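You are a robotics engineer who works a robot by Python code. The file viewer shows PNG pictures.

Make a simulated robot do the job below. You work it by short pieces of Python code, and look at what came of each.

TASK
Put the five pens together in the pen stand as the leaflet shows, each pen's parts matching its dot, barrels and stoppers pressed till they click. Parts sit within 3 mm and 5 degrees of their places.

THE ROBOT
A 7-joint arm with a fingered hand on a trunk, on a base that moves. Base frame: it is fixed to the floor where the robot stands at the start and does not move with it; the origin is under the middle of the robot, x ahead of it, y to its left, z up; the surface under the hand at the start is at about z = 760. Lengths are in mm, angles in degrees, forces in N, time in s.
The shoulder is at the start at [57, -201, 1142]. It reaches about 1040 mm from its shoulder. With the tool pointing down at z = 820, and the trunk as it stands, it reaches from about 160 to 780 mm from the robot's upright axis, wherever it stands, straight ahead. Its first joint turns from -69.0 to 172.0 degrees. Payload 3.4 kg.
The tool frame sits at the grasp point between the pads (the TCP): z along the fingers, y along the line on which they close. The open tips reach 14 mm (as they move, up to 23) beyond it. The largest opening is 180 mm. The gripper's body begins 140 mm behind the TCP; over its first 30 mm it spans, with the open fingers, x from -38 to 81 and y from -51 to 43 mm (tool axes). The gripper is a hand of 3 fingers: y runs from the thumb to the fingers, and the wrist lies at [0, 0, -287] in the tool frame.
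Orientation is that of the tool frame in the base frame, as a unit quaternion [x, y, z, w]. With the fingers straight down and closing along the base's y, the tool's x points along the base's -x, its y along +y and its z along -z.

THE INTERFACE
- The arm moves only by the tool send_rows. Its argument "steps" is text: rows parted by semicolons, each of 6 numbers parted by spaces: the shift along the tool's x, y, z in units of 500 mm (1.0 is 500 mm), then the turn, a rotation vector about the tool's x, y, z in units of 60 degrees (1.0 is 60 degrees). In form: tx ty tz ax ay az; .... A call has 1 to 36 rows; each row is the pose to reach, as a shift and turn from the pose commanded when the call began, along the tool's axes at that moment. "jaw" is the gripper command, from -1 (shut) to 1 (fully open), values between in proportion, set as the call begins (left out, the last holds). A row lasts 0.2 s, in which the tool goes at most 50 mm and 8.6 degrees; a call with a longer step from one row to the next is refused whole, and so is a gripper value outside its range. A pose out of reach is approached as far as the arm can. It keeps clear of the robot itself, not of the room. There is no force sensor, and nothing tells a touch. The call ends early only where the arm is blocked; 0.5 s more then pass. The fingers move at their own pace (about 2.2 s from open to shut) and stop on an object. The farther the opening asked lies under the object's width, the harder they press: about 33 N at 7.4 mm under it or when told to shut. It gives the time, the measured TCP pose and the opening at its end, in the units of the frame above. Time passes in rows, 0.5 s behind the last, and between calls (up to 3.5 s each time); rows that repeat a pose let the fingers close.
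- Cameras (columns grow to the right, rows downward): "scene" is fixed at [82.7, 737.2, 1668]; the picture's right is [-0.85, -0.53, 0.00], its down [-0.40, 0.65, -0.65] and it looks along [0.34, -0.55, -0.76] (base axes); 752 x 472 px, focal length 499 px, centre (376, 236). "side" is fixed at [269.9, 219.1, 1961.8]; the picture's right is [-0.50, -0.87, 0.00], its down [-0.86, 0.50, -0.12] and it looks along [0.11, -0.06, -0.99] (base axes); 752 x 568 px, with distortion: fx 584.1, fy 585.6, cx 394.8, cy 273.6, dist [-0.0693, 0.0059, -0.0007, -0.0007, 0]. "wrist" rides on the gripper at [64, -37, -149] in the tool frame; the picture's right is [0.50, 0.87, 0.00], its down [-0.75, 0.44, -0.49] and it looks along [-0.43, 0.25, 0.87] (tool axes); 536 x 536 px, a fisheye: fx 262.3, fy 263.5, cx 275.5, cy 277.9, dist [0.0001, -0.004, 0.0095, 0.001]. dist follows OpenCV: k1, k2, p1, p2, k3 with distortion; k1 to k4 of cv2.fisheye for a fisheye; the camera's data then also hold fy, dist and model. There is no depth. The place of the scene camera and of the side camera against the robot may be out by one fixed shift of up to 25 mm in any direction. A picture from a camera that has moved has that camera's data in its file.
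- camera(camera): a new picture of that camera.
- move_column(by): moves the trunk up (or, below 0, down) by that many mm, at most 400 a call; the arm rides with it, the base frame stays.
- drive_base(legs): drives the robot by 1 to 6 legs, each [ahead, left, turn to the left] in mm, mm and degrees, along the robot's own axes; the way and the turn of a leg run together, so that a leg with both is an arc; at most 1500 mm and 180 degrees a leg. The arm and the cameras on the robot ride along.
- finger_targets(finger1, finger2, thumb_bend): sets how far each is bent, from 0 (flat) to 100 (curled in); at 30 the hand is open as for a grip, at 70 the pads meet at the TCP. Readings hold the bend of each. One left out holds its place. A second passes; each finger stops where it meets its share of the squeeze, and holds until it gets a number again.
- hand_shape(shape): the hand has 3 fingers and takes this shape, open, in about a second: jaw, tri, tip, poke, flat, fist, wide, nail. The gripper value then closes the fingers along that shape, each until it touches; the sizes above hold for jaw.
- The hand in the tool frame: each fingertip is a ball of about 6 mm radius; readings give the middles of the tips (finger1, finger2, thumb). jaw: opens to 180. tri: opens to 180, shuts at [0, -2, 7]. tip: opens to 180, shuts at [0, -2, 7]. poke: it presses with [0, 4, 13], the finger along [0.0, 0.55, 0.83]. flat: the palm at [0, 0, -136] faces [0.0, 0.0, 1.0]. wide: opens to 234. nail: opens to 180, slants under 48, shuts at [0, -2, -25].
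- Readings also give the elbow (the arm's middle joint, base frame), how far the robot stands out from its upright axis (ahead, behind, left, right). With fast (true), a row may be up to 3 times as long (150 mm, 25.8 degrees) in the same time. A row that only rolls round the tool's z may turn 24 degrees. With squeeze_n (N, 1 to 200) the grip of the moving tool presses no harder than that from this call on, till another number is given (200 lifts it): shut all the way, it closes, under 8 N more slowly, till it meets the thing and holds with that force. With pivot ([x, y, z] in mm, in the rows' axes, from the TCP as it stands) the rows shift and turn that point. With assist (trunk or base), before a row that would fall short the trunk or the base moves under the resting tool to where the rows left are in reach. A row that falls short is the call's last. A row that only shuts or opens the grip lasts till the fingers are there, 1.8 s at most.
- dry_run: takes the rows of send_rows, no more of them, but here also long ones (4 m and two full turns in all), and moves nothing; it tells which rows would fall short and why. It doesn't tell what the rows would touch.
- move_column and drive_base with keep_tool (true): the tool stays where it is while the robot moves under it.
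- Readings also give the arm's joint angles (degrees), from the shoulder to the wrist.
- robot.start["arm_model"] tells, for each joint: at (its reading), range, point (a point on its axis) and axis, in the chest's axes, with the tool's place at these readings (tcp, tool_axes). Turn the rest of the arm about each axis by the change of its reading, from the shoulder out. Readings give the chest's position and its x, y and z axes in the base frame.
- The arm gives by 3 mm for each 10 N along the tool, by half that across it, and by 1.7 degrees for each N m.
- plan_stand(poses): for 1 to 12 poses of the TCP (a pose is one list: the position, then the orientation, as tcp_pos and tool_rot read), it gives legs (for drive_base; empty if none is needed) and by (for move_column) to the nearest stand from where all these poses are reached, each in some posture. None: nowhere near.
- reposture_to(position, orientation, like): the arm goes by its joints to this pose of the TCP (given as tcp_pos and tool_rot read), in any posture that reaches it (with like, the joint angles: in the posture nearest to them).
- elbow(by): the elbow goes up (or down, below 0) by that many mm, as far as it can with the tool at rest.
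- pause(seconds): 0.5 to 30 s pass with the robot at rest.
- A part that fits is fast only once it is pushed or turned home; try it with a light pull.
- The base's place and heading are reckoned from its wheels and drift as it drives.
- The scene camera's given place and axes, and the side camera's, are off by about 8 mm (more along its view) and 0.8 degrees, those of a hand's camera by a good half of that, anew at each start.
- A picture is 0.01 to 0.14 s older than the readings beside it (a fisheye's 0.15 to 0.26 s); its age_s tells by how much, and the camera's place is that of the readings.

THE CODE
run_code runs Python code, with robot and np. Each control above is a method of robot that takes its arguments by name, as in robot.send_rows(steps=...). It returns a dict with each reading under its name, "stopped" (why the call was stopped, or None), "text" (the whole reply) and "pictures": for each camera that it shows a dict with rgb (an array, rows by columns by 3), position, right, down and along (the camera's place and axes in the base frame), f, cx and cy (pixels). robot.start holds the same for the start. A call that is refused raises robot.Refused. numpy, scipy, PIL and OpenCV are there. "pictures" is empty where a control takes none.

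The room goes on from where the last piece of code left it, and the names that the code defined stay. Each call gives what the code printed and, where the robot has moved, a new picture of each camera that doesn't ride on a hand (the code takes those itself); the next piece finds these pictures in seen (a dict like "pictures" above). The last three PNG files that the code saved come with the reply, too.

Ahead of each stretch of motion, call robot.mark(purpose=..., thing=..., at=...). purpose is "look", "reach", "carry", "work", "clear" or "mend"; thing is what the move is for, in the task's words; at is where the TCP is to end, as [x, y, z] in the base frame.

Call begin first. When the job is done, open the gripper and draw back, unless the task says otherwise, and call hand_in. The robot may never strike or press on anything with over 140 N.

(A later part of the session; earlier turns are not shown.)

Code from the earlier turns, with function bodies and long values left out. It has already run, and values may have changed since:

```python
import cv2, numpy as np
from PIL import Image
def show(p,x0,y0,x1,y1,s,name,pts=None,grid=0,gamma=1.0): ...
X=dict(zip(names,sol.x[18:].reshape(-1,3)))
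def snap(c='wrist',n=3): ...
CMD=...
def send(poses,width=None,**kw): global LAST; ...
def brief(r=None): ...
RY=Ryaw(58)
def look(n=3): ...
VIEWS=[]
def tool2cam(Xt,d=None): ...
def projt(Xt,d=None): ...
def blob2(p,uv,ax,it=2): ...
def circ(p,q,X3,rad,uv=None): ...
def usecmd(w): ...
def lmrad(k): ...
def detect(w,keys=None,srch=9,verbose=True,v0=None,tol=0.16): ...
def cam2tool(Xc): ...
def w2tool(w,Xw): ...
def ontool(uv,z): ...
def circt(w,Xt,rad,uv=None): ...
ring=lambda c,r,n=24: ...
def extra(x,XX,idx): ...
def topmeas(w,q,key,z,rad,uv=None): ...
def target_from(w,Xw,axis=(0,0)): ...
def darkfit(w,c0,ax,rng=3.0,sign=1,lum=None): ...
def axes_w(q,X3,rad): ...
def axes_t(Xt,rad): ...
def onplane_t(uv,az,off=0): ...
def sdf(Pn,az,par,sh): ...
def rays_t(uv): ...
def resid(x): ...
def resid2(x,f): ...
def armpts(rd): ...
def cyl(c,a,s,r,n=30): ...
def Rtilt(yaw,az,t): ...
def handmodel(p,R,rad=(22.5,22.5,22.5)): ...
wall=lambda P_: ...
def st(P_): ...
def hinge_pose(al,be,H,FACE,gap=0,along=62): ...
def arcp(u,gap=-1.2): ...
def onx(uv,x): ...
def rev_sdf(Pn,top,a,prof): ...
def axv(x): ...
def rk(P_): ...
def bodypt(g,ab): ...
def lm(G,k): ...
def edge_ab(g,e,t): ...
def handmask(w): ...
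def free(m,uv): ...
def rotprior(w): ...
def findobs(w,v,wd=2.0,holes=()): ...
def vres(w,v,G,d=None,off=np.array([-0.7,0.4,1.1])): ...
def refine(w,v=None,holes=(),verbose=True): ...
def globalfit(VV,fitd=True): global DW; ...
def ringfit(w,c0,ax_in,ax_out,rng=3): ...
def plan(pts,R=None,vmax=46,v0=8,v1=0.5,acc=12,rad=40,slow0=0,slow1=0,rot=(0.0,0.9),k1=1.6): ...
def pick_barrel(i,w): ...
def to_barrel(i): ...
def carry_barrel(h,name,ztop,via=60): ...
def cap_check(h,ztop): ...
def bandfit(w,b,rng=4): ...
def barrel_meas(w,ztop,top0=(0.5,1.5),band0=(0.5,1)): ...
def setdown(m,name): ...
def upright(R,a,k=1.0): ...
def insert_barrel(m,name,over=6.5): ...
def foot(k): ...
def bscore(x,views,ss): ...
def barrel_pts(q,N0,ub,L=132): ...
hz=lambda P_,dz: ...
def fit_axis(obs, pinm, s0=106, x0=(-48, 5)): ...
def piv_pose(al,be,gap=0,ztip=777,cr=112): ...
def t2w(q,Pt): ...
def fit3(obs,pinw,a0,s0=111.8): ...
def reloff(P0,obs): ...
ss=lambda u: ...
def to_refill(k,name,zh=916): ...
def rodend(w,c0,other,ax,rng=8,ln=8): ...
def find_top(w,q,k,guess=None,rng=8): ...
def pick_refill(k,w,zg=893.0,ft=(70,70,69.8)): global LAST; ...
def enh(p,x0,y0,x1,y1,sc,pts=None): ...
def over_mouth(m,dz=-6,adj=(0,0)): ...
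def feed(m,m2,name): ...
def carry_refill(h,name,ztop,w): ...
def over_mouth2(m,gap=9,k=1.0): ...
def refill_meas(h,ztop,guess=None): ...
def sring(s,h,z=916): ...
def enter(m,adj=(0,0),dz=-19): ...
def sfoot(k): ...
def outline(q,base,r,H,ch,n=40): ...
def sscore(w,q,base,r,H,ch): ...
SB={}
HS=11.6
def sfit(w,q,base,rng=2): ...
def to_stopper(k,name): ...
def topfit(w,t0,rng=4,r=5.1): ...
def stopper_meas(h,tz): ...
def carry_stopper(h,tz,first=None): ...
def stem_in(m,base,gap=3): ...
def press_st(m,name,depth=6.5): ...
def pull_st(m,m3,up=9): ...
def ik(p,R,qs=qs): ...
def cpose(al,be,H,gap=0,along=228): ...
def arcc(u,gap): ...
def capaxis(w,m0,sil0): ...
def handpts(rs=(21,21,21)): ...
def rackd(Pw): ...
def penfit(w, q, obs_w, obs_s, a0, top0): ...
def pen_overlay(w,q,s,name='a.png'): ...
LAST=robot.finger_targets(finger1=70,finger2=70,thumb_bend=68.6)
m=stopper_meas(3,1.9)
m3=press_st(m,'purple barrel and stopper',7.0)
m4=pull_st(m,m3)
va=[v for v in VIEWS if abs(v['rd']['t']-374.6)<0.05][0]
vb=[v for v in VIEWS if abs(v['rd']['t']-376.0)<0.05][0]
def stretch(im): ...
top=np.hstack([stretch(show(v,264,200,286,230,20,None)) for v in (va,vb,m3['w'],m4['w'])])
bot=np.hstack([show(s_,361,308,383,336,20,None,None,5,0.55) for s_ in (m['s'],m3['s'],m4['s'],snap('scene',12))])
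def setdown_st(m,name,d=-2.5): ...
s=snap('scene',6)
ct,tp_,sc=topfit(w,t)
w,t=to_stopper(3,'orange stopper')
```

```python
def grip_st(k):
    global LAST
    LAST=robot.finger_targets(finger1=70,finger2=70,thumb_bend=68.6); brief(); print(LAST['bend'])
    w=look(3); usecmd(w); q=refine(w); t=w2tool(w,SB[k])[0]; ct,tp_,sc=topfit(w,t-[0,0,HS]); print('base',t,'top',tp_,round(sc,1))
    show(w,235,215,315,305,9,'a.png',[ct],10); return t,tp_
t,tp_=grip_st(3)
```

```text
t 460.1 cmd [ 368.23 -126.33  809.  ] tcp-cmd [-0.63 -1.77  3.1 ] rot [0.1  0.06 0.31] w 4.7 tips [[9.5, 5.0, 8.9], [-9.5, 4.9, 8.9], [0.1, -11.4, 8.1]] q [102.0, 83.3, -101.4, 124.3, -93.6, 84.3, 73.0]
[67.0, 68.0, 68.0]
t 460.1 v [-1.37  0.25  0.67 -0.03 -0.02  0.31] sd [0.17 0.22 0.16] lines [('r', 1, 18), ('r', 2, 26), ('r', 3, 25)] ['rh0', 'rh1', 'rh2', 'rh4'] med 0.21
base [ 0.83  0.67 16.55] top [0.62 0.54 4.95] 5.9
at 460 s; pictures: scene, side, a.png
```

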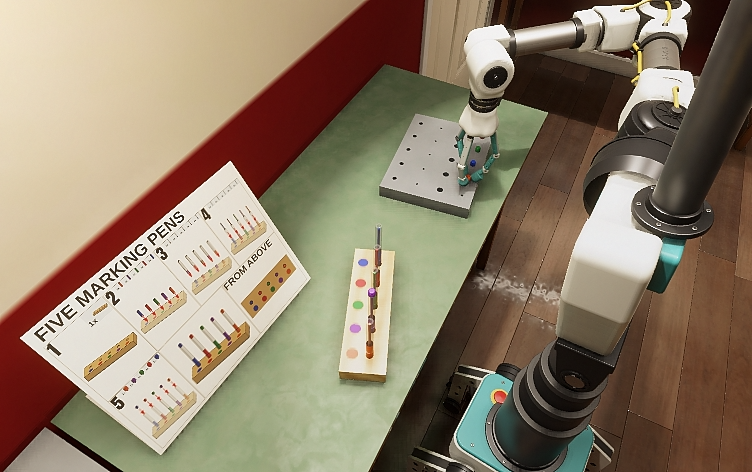

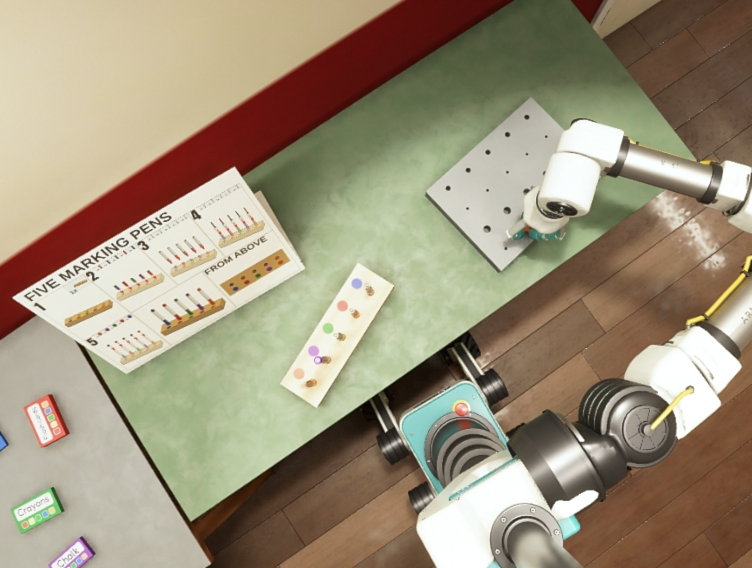

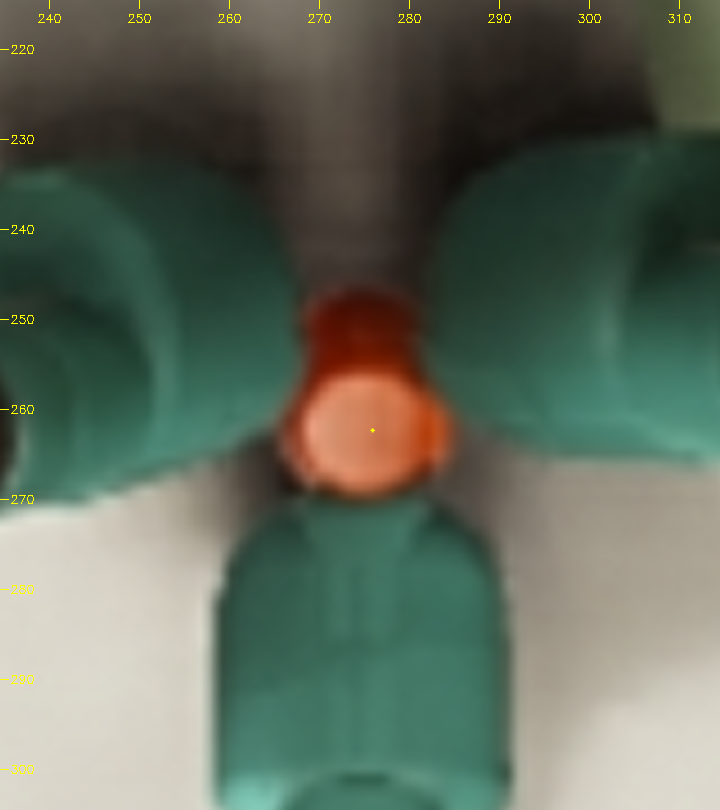

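```python
tz=t[2]-HS; robot.mark(purpose='carry',thing='orange stopper',at=[X['h4'][0],X['h4'][1],932])
m=carry_stopper(4,tz,4)
```

```text
t 465.0 cmd [318.79 387.75 958.55] tcp-cmd [-2.09 -0.45  1.55] rot [0.1  0.06 0.31] w 4.3 tips [[9.5, 6.0, 8.7], [-9.4, 5.3, 9.2], [-0.6, -11.1, 6.6]] q [119.7, -1.9, -93.3, 98.6, -68.5, 83.0, 130.3]
t 465.0 v [-1.02  0.66  0.42 -0.12 -0.06  0.2 ] sd [0.73 0.65 0.41] lines [('s', 0, 13), ('s', 2, 36), ('s', 3, 31)] ['d1', 'd2', 'd3'] med 0.2
top [0.01 0.33 4.95] 5.2 nominal [-0.69  0.1  42.86] mouth [-0.07  0.17 42.86] 10.5 band [ -0.28  -0.05 119.86] 1.21
at 465 s; pictures: scene, side, a.png
```

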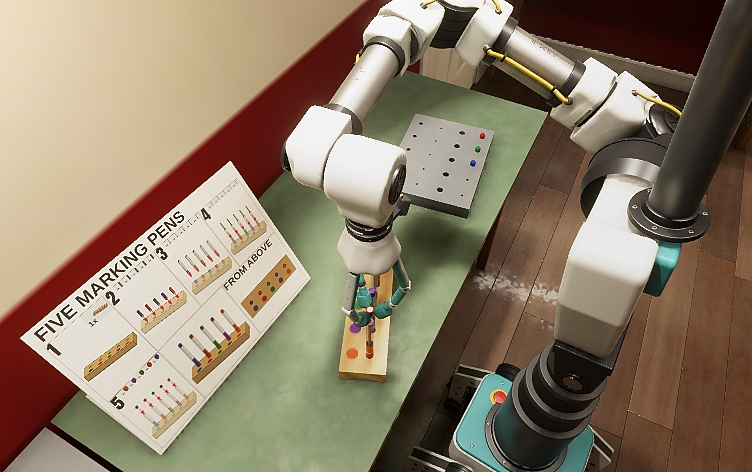

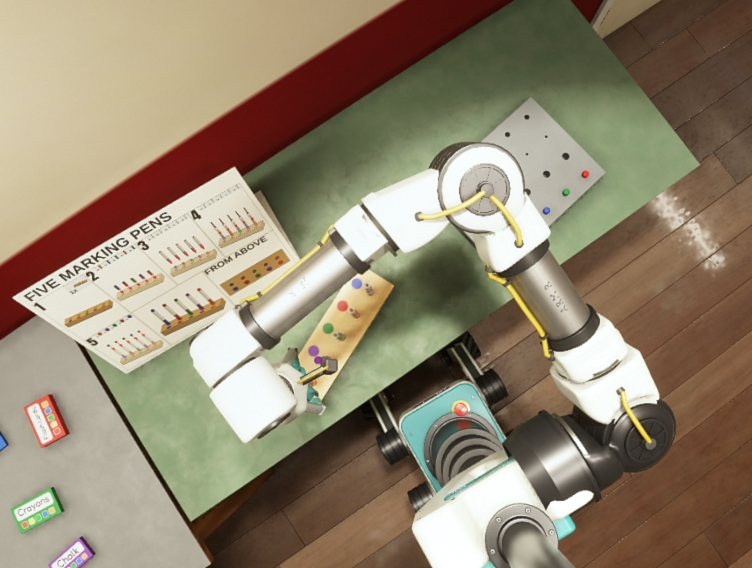

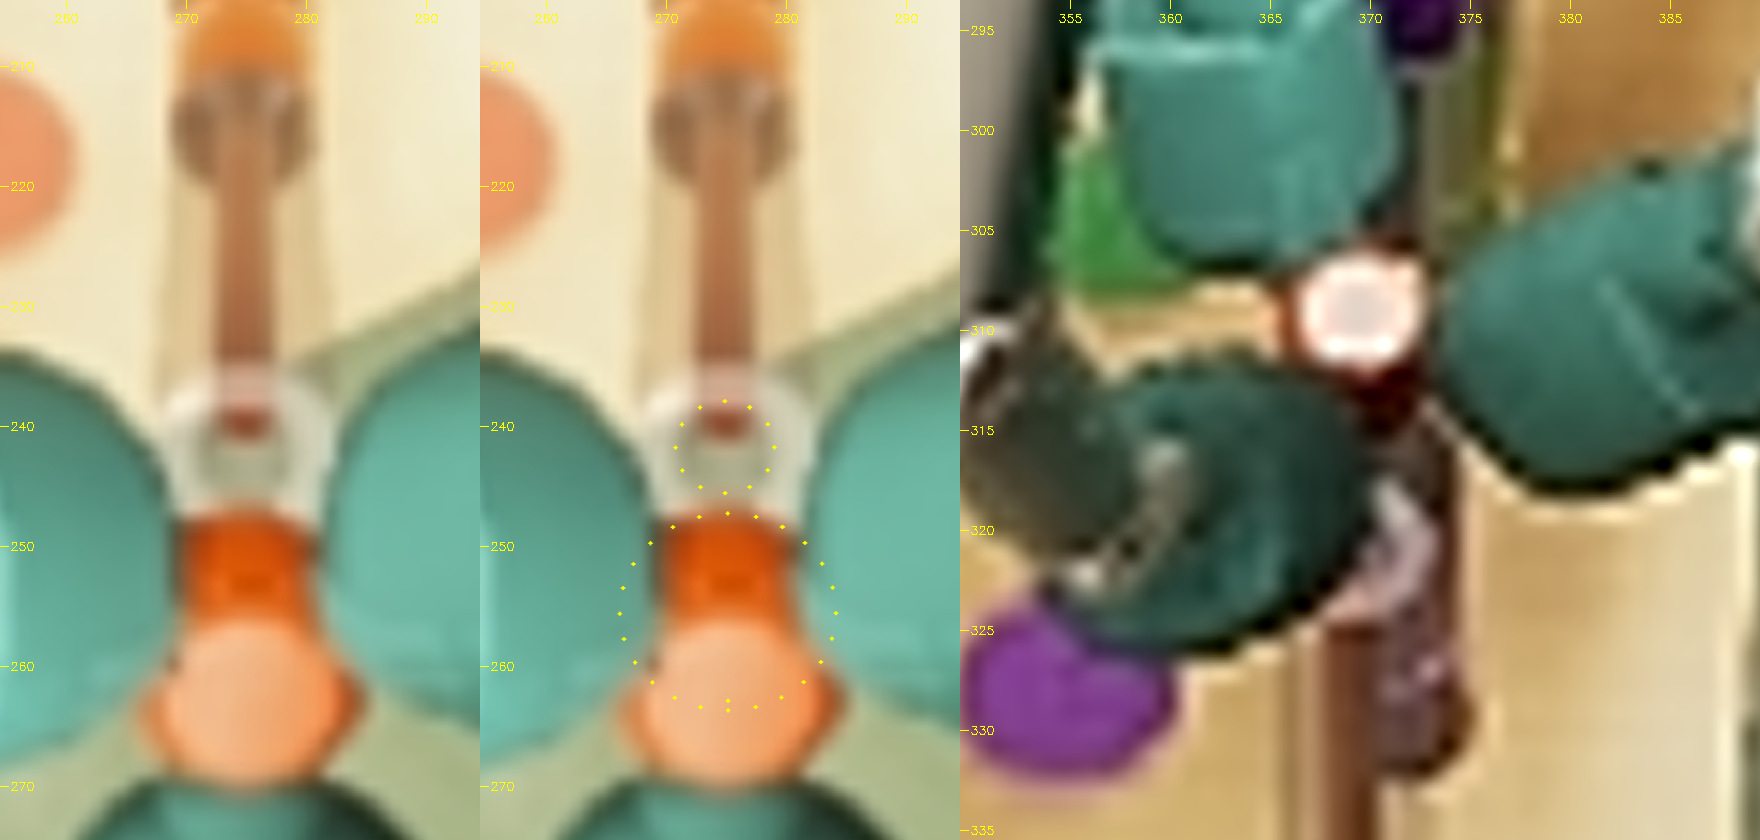

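```python
m2=stem_in(m,np.array([0.15,0.2,t[2]]))
```

```text
shift [ 0.14  0.17 -0.  ] seat 931.8545900340303
t 466.6 cmd [318.93 387.91 934.85] tcp-cmd [-3.83 -0.11  1.05] rot [0.1  0.06 0.31] w 4.3 tips [[9.5, 6.0, 8.7], [-9.4, 5.3, 9.2], [-0.6, -11.1, 6.6]] q [118.1, -2.3, -95.2, 99.4, -70.5, 81.1, 131.1]
t 466.6 v [-0.64  1.13 -0.03 -0.07  0.01  0.24] sd [0.64 0.61 0.38] lines [('s', 0, 13), ('s', 2, 36), ('s', 3, 31)] ['d0', 'd1', 'd2', 'd3'] med 0.2
top [-0.02  0.38  4.95] 5.0 nominal [ 0.14 -0.14 18.77] mouth [ 0.79 -2.2  18.77] 4.3 band [ 0.38 -0.28 95.77] 1.26
at 467 s; pictures: scene, side, a.png
```

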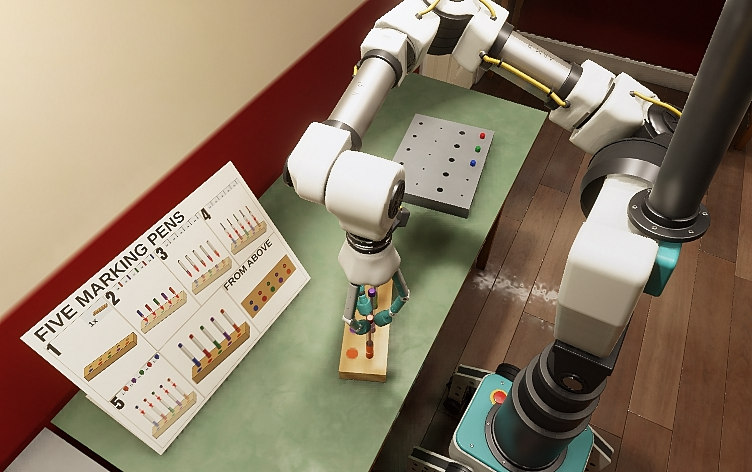

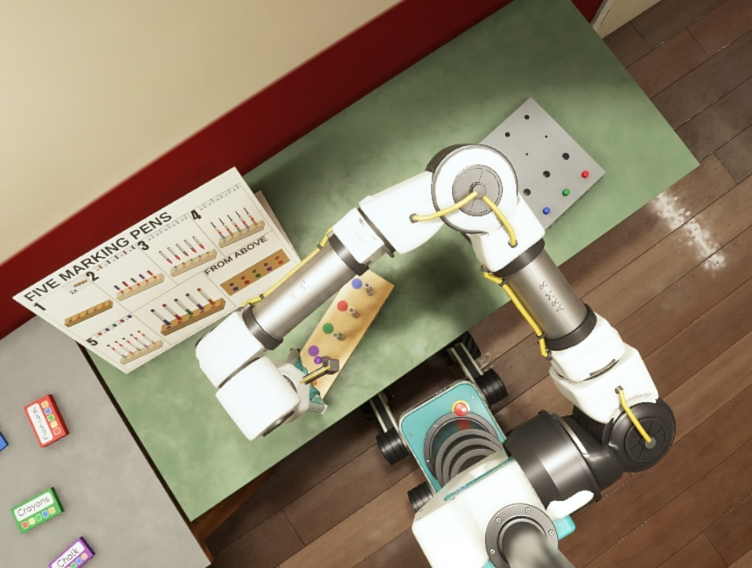

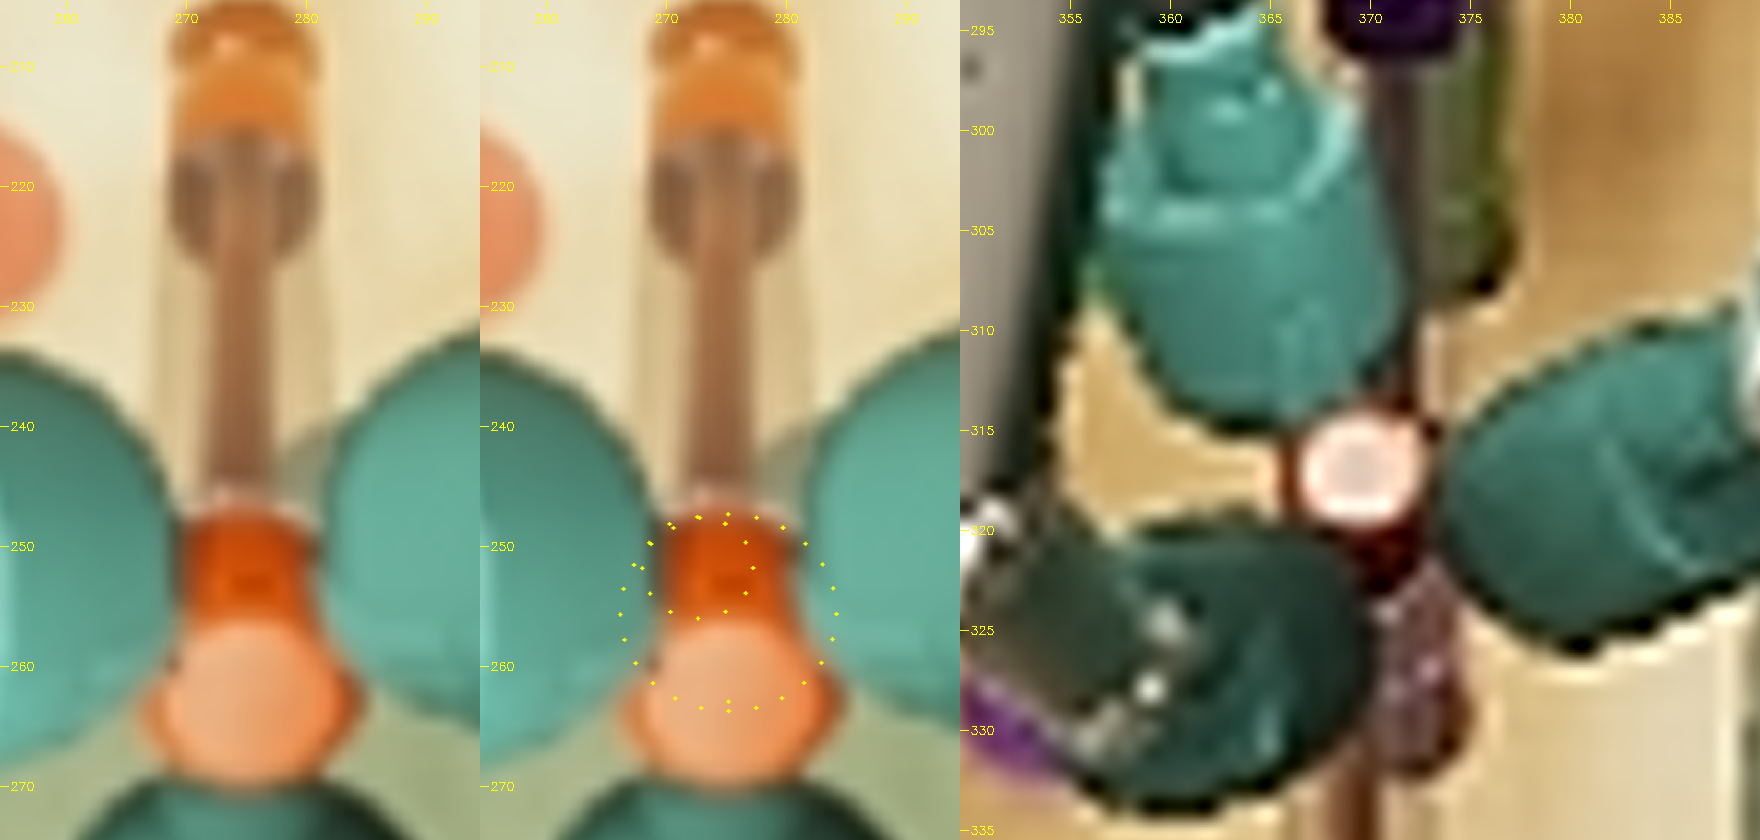

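```python
m3=press_st(m,'orange stopper',6.2)
m4=pull_st(m,m3,8)
```

```text
t 467.8 cmd [318.93 387.91 925.65] tcp-cmd [-4.43 -0.91  6.95] rot [0.2  0.11 0.15] w 4.0 tips [[10.0, 5.5, 8.4], [-8.8, 5.3, 8.4], [-0.6, -11.1, 6.6]] q [117.6, -2.3, -95.6, 99.6, -71.0, 80.6, 131.3]
t 467.8 v [-1.39  0.61  4.05  0.08  0.04  0.19] sd [0.67 0.6  0.39] lines [('s', 0, 13), ('s', 2, 36), ('s', 3, 30)] ['d0', 'd1', 'd2', 'd3'] med 0.24
top [-1.01  0.96  4.95] 7.0 nominal [-0.34 -0.74 13.85] mouth [ 3.48  0.89 13.85] 3.3 band [ 0.46 -0.62 90.85] 1.22
v [-1.39  0.61  4.05  0.08  0.04  0.19]
t 469.3 cmd [318.93 387.91 939.85] tcp-cmd [-2.63 -1.11  1.55] rot [0.1  0.06 0.31] w 4.4 tips [[9.7, 5.1, 8.6], [-9.3, 5.7, 8.3], [-0.6, -11.1, 6.6]] q [118.4, -2.1, -94.8, 99.3, -70.1, 81.5, 130.9]
t 469.3 v [-0.89  0.61 -1.3  -0.03  0.06  0.24] sd [0.67 0.64 0.41] lines [('s', 0, 14), ('s', 2, 36), ('s', 3, 31)] ['d1', 'd2', 'd3'] med 0.23
top [-0.75  0.8   4.95] 7.3 nominal [-0.4  -0.3  22.56] mouth [-0.96  1.95 22.56] 2.9 band [-2.66  0.38 99.56] 1.2
v [-0.89  0.61 -1.3  -0.03  0.06  0.24]
at 469 s; pictures: scene, side, a.png, b.png
```

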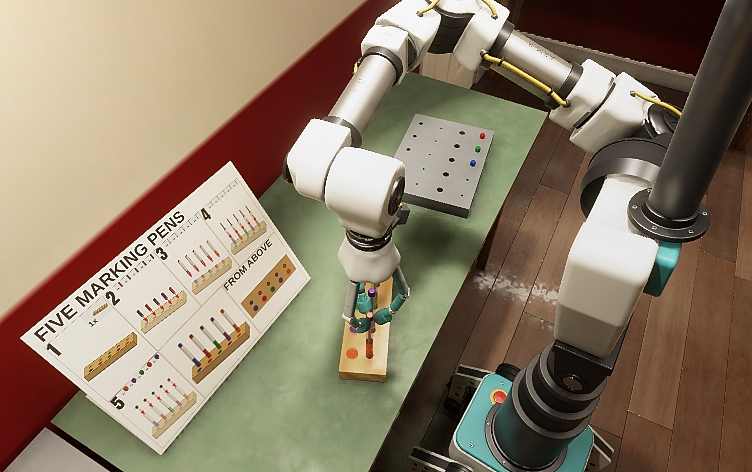

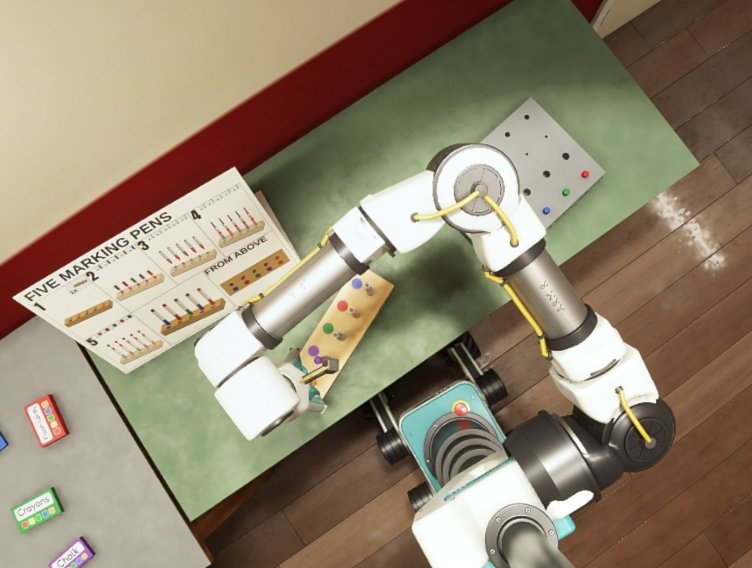

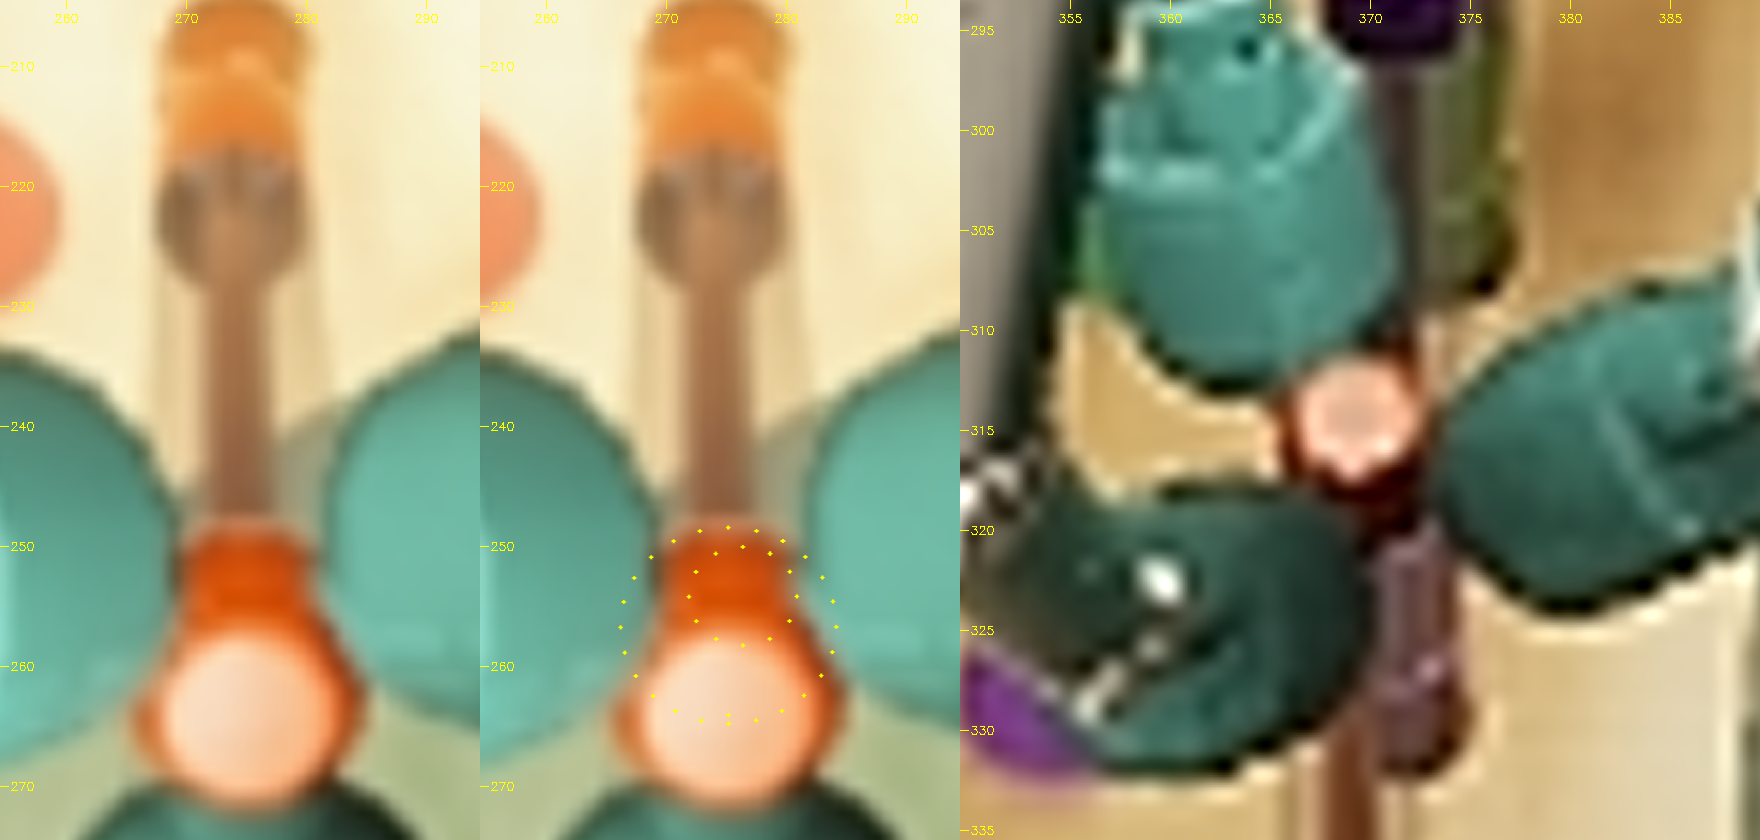

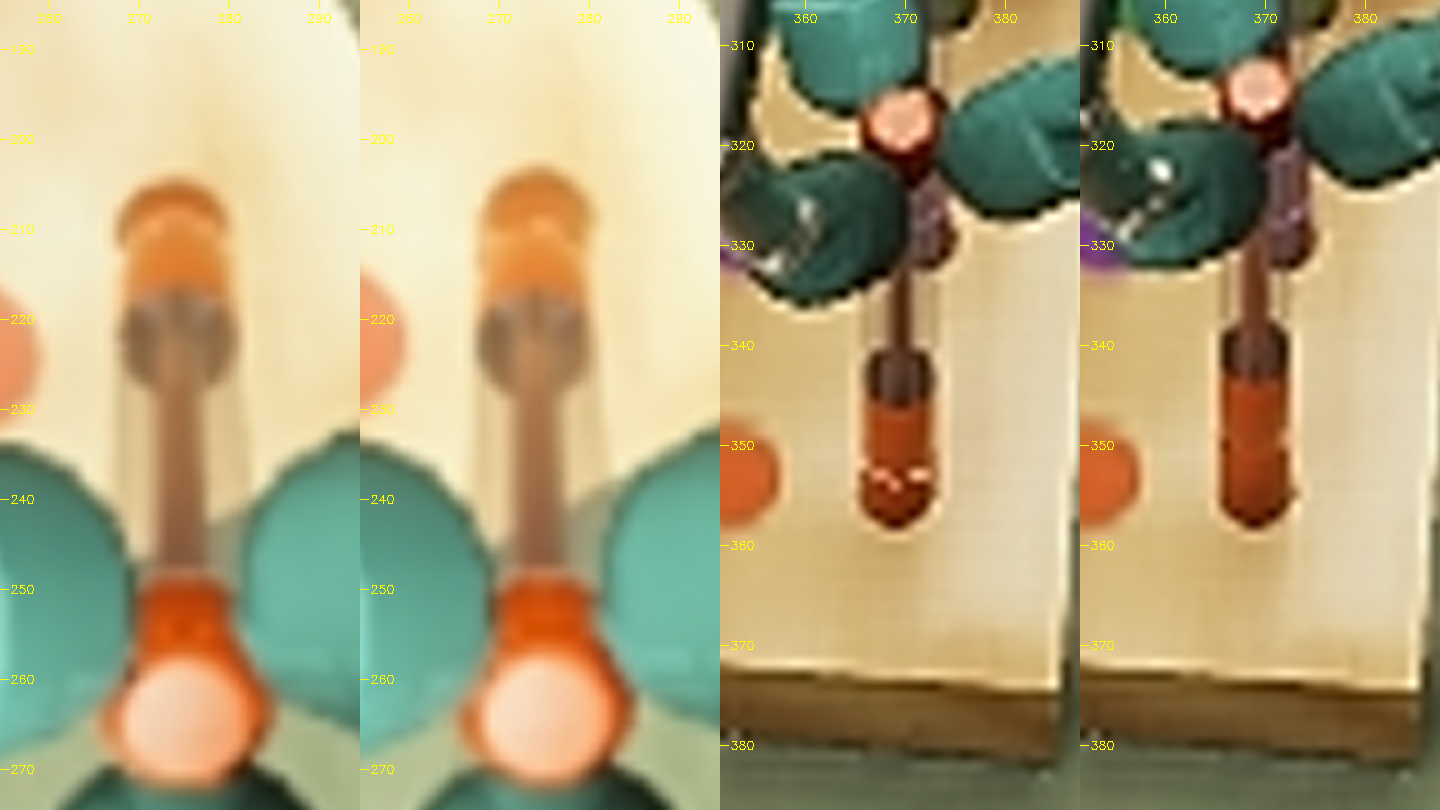

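```python
setdown_st(m,'orange pen')
w=look(2); usecmd(w); ct,tp_,sc=topfit(w,np.array([0,0,3.])); print('released top',tp_)
assert LAST['grip_width']>22 and np.linalg.norm(tp_[:2])<4
w,t=to_stopper(2,'blue stopper')
```

```text
t 470.2 cmd [318.93 387.91 929.35] tcp-cmd [-3.13 -0.41  3.95] rot [0.1  0.06 0.31] w 4.4 tips [[9.7, 5.1, 8.6], [-9.3, 5.7, 8.3], [-0.6, -11.1, 6.6]] q [117.8, -2.3, -95.5, 99.6, -70.8, 80.8, 131.2]
t 471.5 cmd [318.93 387.91 930.85] tcp-cmd [-3.13 -0.61  2.85] rot [0.1  0.06 0.31] w 30.0 tips [[18.2, 10.6, 7.7], [-17.4, 11.8, 8.6], [0.5, -21.0, 7.3]] q [117.8, -2.2, -95.5, 99.7, -70.9, 80.8, 131.2]
released top [-1.71  0.04  3.  ]
t 475.7 cmd [ 378.85 -182.29  828.  ] tcp-cmd [-1.35 -1.41  3.2 ] rot [0.1  0.06 0.31] w 26.7 tips [[16.4, 10.1, 6.8], [-17.7, 10.3, 8.1], [0.2, -20.4, 7.6]] q [106.2, 88.6, -101.8, 118.8, -91.5, 87.5, 62.0]
t 475.7 v [-0.85  0.22  2.44 -0.06  0.06  0.31] sd [0.21 0.24 0.19] lines [('r', 0, 33), ('r', 1, 22), ('r', 2, 28), ('r', 3, 20)] ['rh0', 'rh1', 'rh3'] med 0.2
stopper [ 0.19 -0.07  0.  ] 7.9 [[-0.91  0.03 37.28]]
t 477.0 cmd [ 379.47 -181.61  809.  ] tcp-cmd [-0.57 -1.99  2.  ] rot [0.1  0.06 0.31] w 26.7 tips [[16.4, 10.1, 6.8], [-17.7, 10.3, 8.1], [0.2, -20.4, 7.6]] q [104.2, 88.3, -102.8, 118.5, -93.0, 84.7, 62.2]
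t 477.0 v [-1.43  0.01  2.39 -0.05  0.04  0.31] sd [0.17 0.19 0.16] lines [('r', 0, 31), ('r', 1, 21), ('r', 2, 29), ('r', 3, 22)] ['rh0', 'rh1', 'rh3'] med 0.22
stopper [ 0.11 -0.16  0.  ] 7.6 [-0.3  -0.13 18.25]
at 477 s; pictures: scene, side, a.png
```

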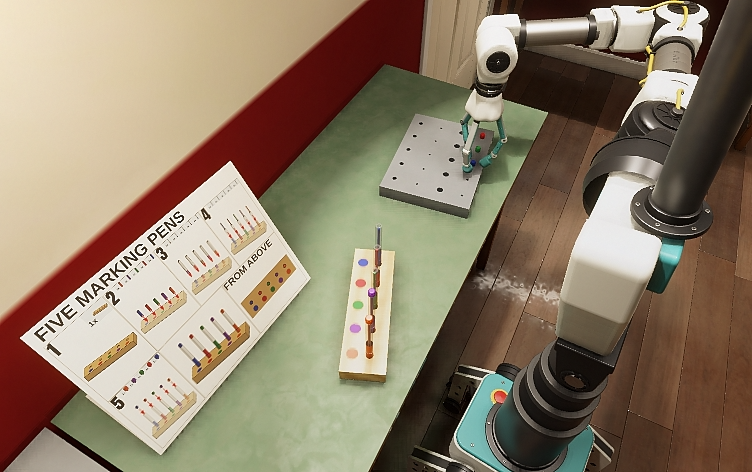

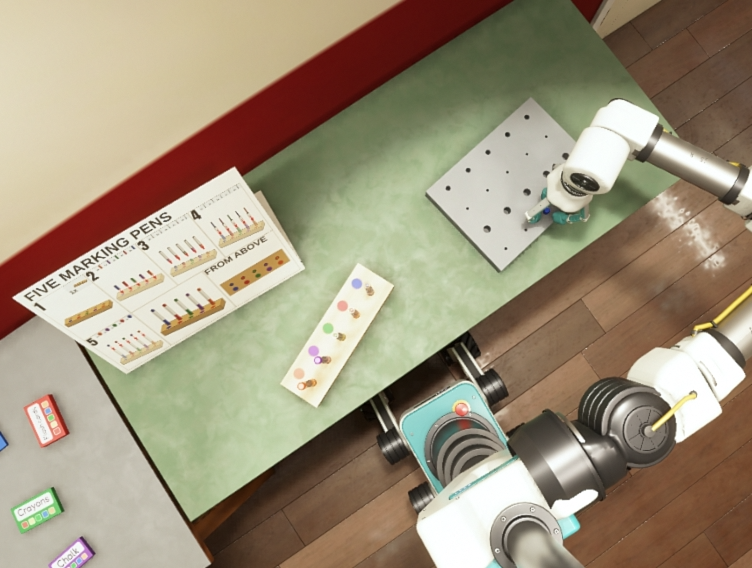

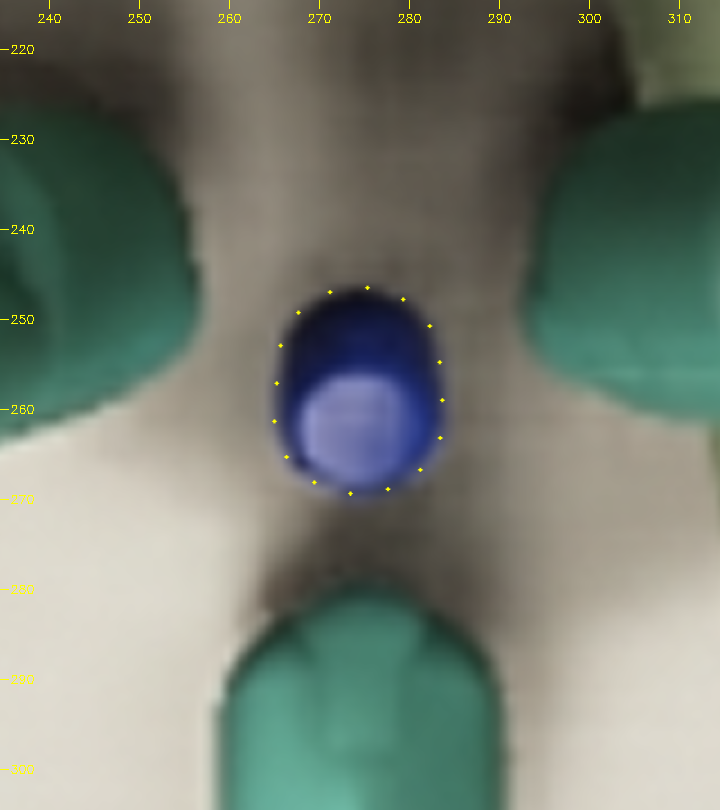

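```python
def grip_carry(k,h,name):
    t,tp_=grip_st(k); Image.open('a.png').save('b.png')
    rs=np.linalg.norm(np.array(LAST['fingertips'])[:,:2],axis=1); print(rs)
    assert rs.mean()<12.2 and np.linalg.norm(tp_[:2])<2
    robot.mark(purpose='carry',thing=name,at=[X[f'h{h}'][0],X[f'h{h}'][1],932])
    return t,carry_stopper(h,t[2]-HS,4)
t,m=grip_carry(2,0,'blue stopper')
```

```text
t 478.5 cmd [ 379.47 -181.61  809.  ] tcp-cmd [-0.57 -1.89  2.  ] rot [0.1  0.06 0.31] w 4.5 tips [[10.4, 5.5, 9.3], [-8.8, 4.6, 8.9], [0.2, -11.2, 7.8]] q [104.2, 88.3, -102.8, 118.5, -93.0, 84.7, 62.2]
[68.0, 68.0, 68.0]
t 478.5 v [-1.09  0.08  0.38 -0.05  0.    0.29] sd [0.16 0.19 0.16] lines [('r', 0, 33), ('r', 1, 20), ('r', 2, 29), ('r', 3, 24)] ['rh0', 'rh1', 'rh3'] med 0.21
base [-0.06  0.41 16.23] top [ 0.2  -0.37  4.63] 5.5
[11.76  9.93 11.2 ]
t 482.7 cmd [414.87 203.87 958.23] tcp-cmd [-1.87 -0.37  0.87] rot [0.1  0.06 0.31] w 4.0 tips [[10.0, 6.0, 8.6], [-9.1, 5.4, 8.5], [0.0, -10.0, 6.5]] q [116.4, 27.3, -95.8, 108.6, -73.0, 87.8, 111.9]
t 482.7 v [-1.09  2.44  2.2  -0.3   0.17  0.16] sd [0.65 0.62 0.21] lines [('s', 0, 14), ('s', 2, 18), ('s', 3, 10), ('r', 1, 36), ('r', 3, 7)] ['d3', 'd4'] med 0.22
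top [-1.37 -1.86  4.63] 1.8 nominal [-0.14 -1.19 44.06] mouth [-0.89 -0.1  44.06] 8.5 band [ -1.22  -1.53 121.06] 1.31
at 483 s; pictures: scene, side, b.png, a.png
```

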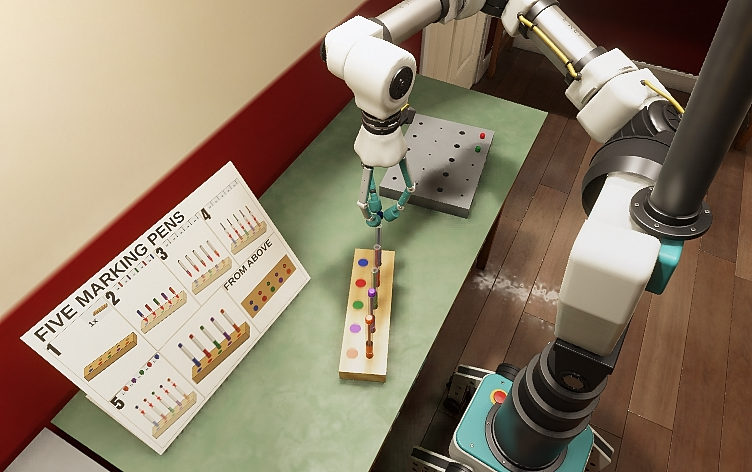

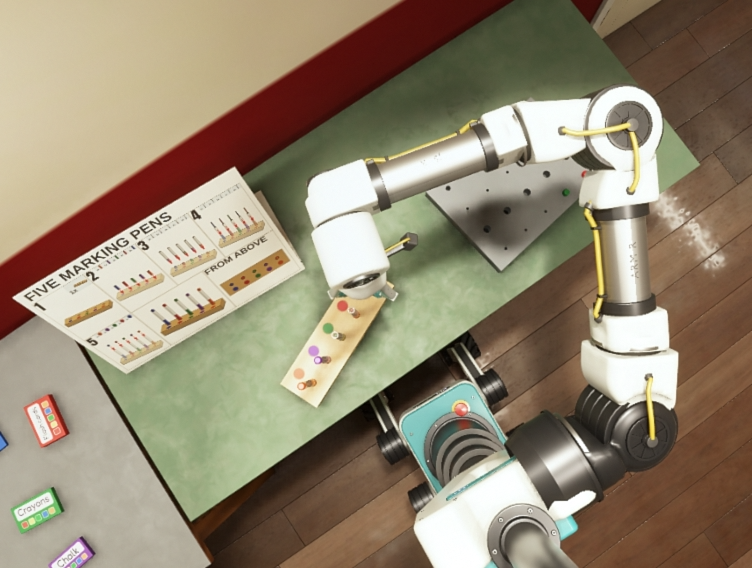

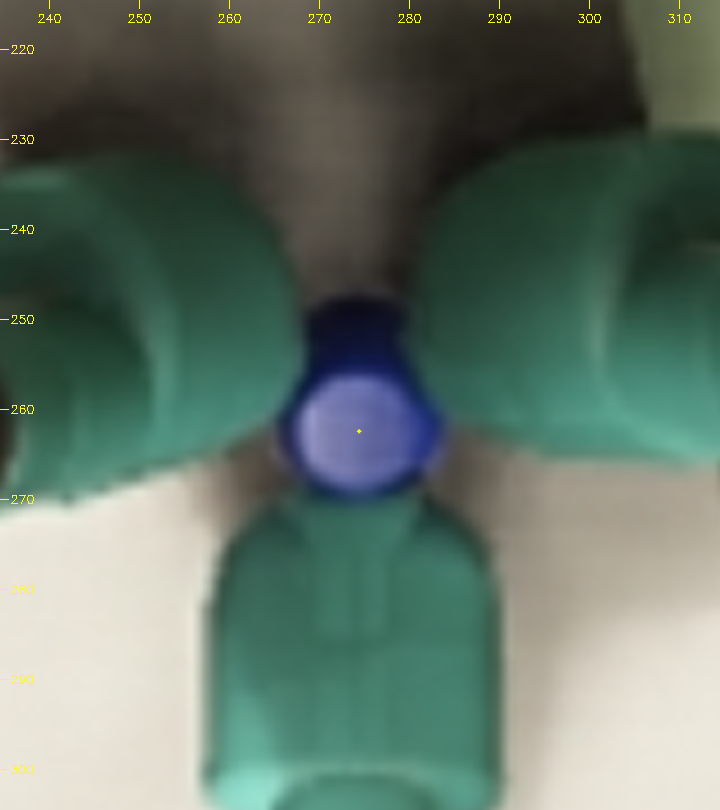

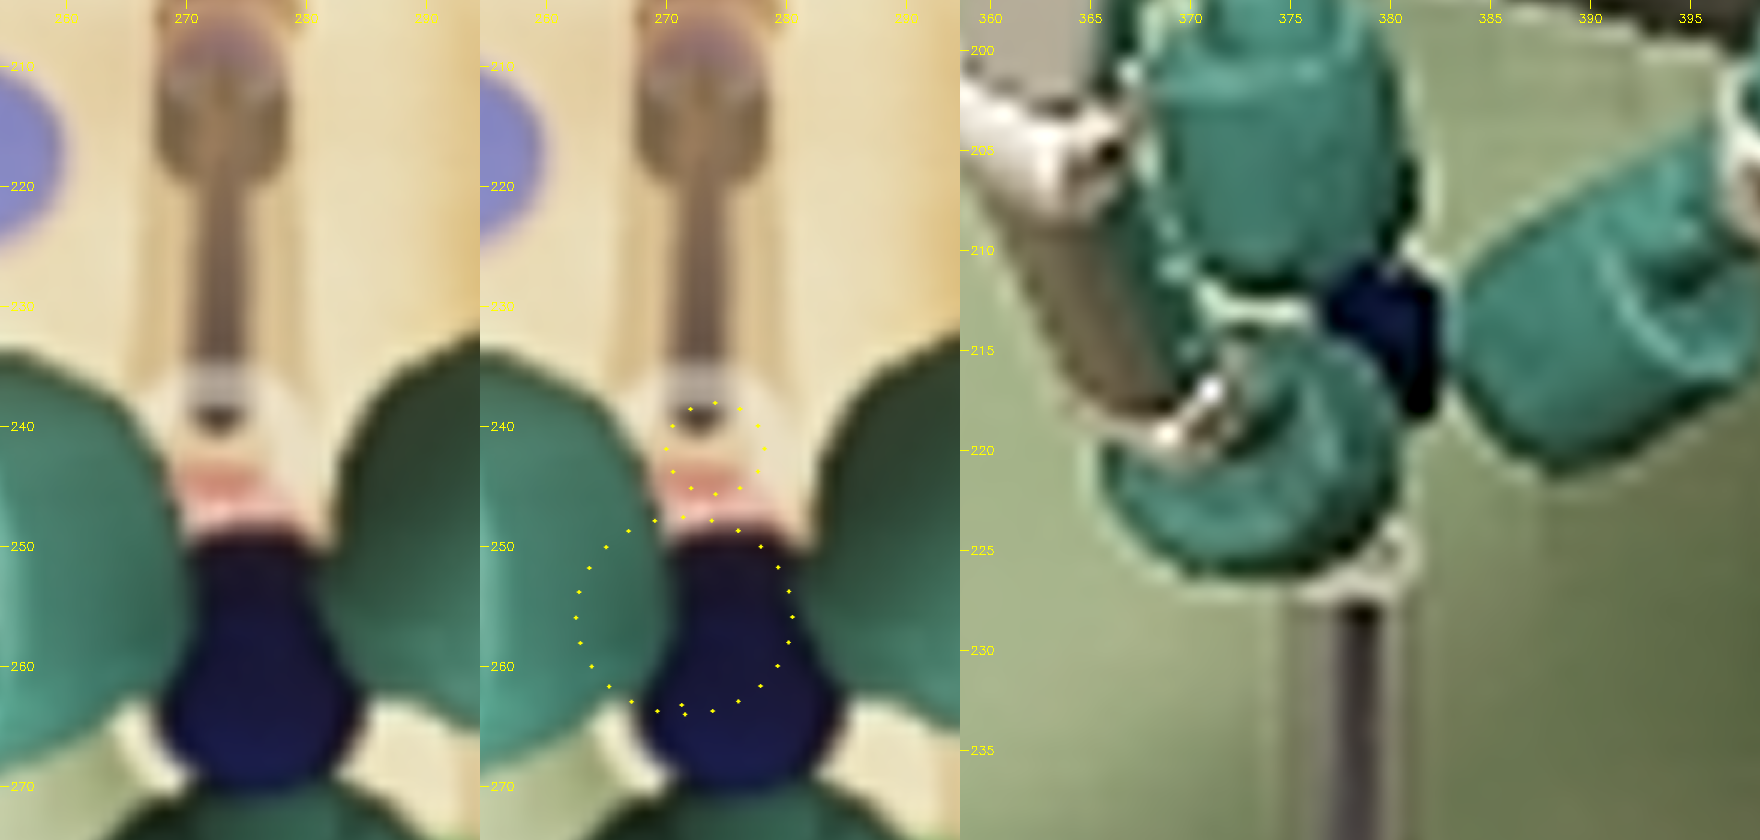

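```python
base=np.array([0.05,0.55,t[2]]); c=CMD['p'].copy(); dd=RY.apply(np.array([-1.0,-0.35,0])-base)*[1,1,0]; print(dd)
send([(c+dd*0.6+[0,0,-5],RY),(c+dd+[0,0,-10],RY),(c+dd+[0,0,-11.5],RY),(c+dd+[0,0,-11.6],RY)]); brief()
m=stopper_meas(0,t[2]-HS)
w=m['w']; Image.fromarray(np.hstack([show(w,258,200,292,275,13,None,None,5,0.6),show(w,258,200,292,275,13,None,np.vstack([projt(ring(base,6.4,25)),projt(ring(np.r_[base[:2],m['mt'][2]],6.2,25)),projt(ring(np.r_[base[:2],m['mt'][2]],3.3,13))]),5,1)])).save('b.png')
```

```text
[1.32 0.41 0.  ]
t 483.8 cmd [416.19 204.28 946.63] tcp-cmd [-0.99 -0.28  3.07] rot [0.1  0.06 0.31] w 4.0 tips [[10.0, 6.0, 8.6], [-8.9, 6.8, 9.4], [0.0, -10.0, 6.5]] q [115.5, 27.2, -96.4, 108.7, -74.1, 87.0, 112.0]
t 483.8 v [-0.97  2.01  2.02 -0.29  0.08  0.2 ] sd [0.61 0.54 0.19] lines [('s', 0, 14), ('s', 2, 21), ('s', 3, 12), ('r', 1, 36), ('r', 3, 6)] ['d3', 'd4'] med 0.22
top [-2.07 -2.09  4.63] 1.6 nominal [ 0.82  0.2  32.3 ] mouth [-0.44  0.78 32.3 ] 5.8 band [ -0.47   0.32 109.3 ] 1.36
at 484 s; pictures: scene, side, a.png, b.png
```

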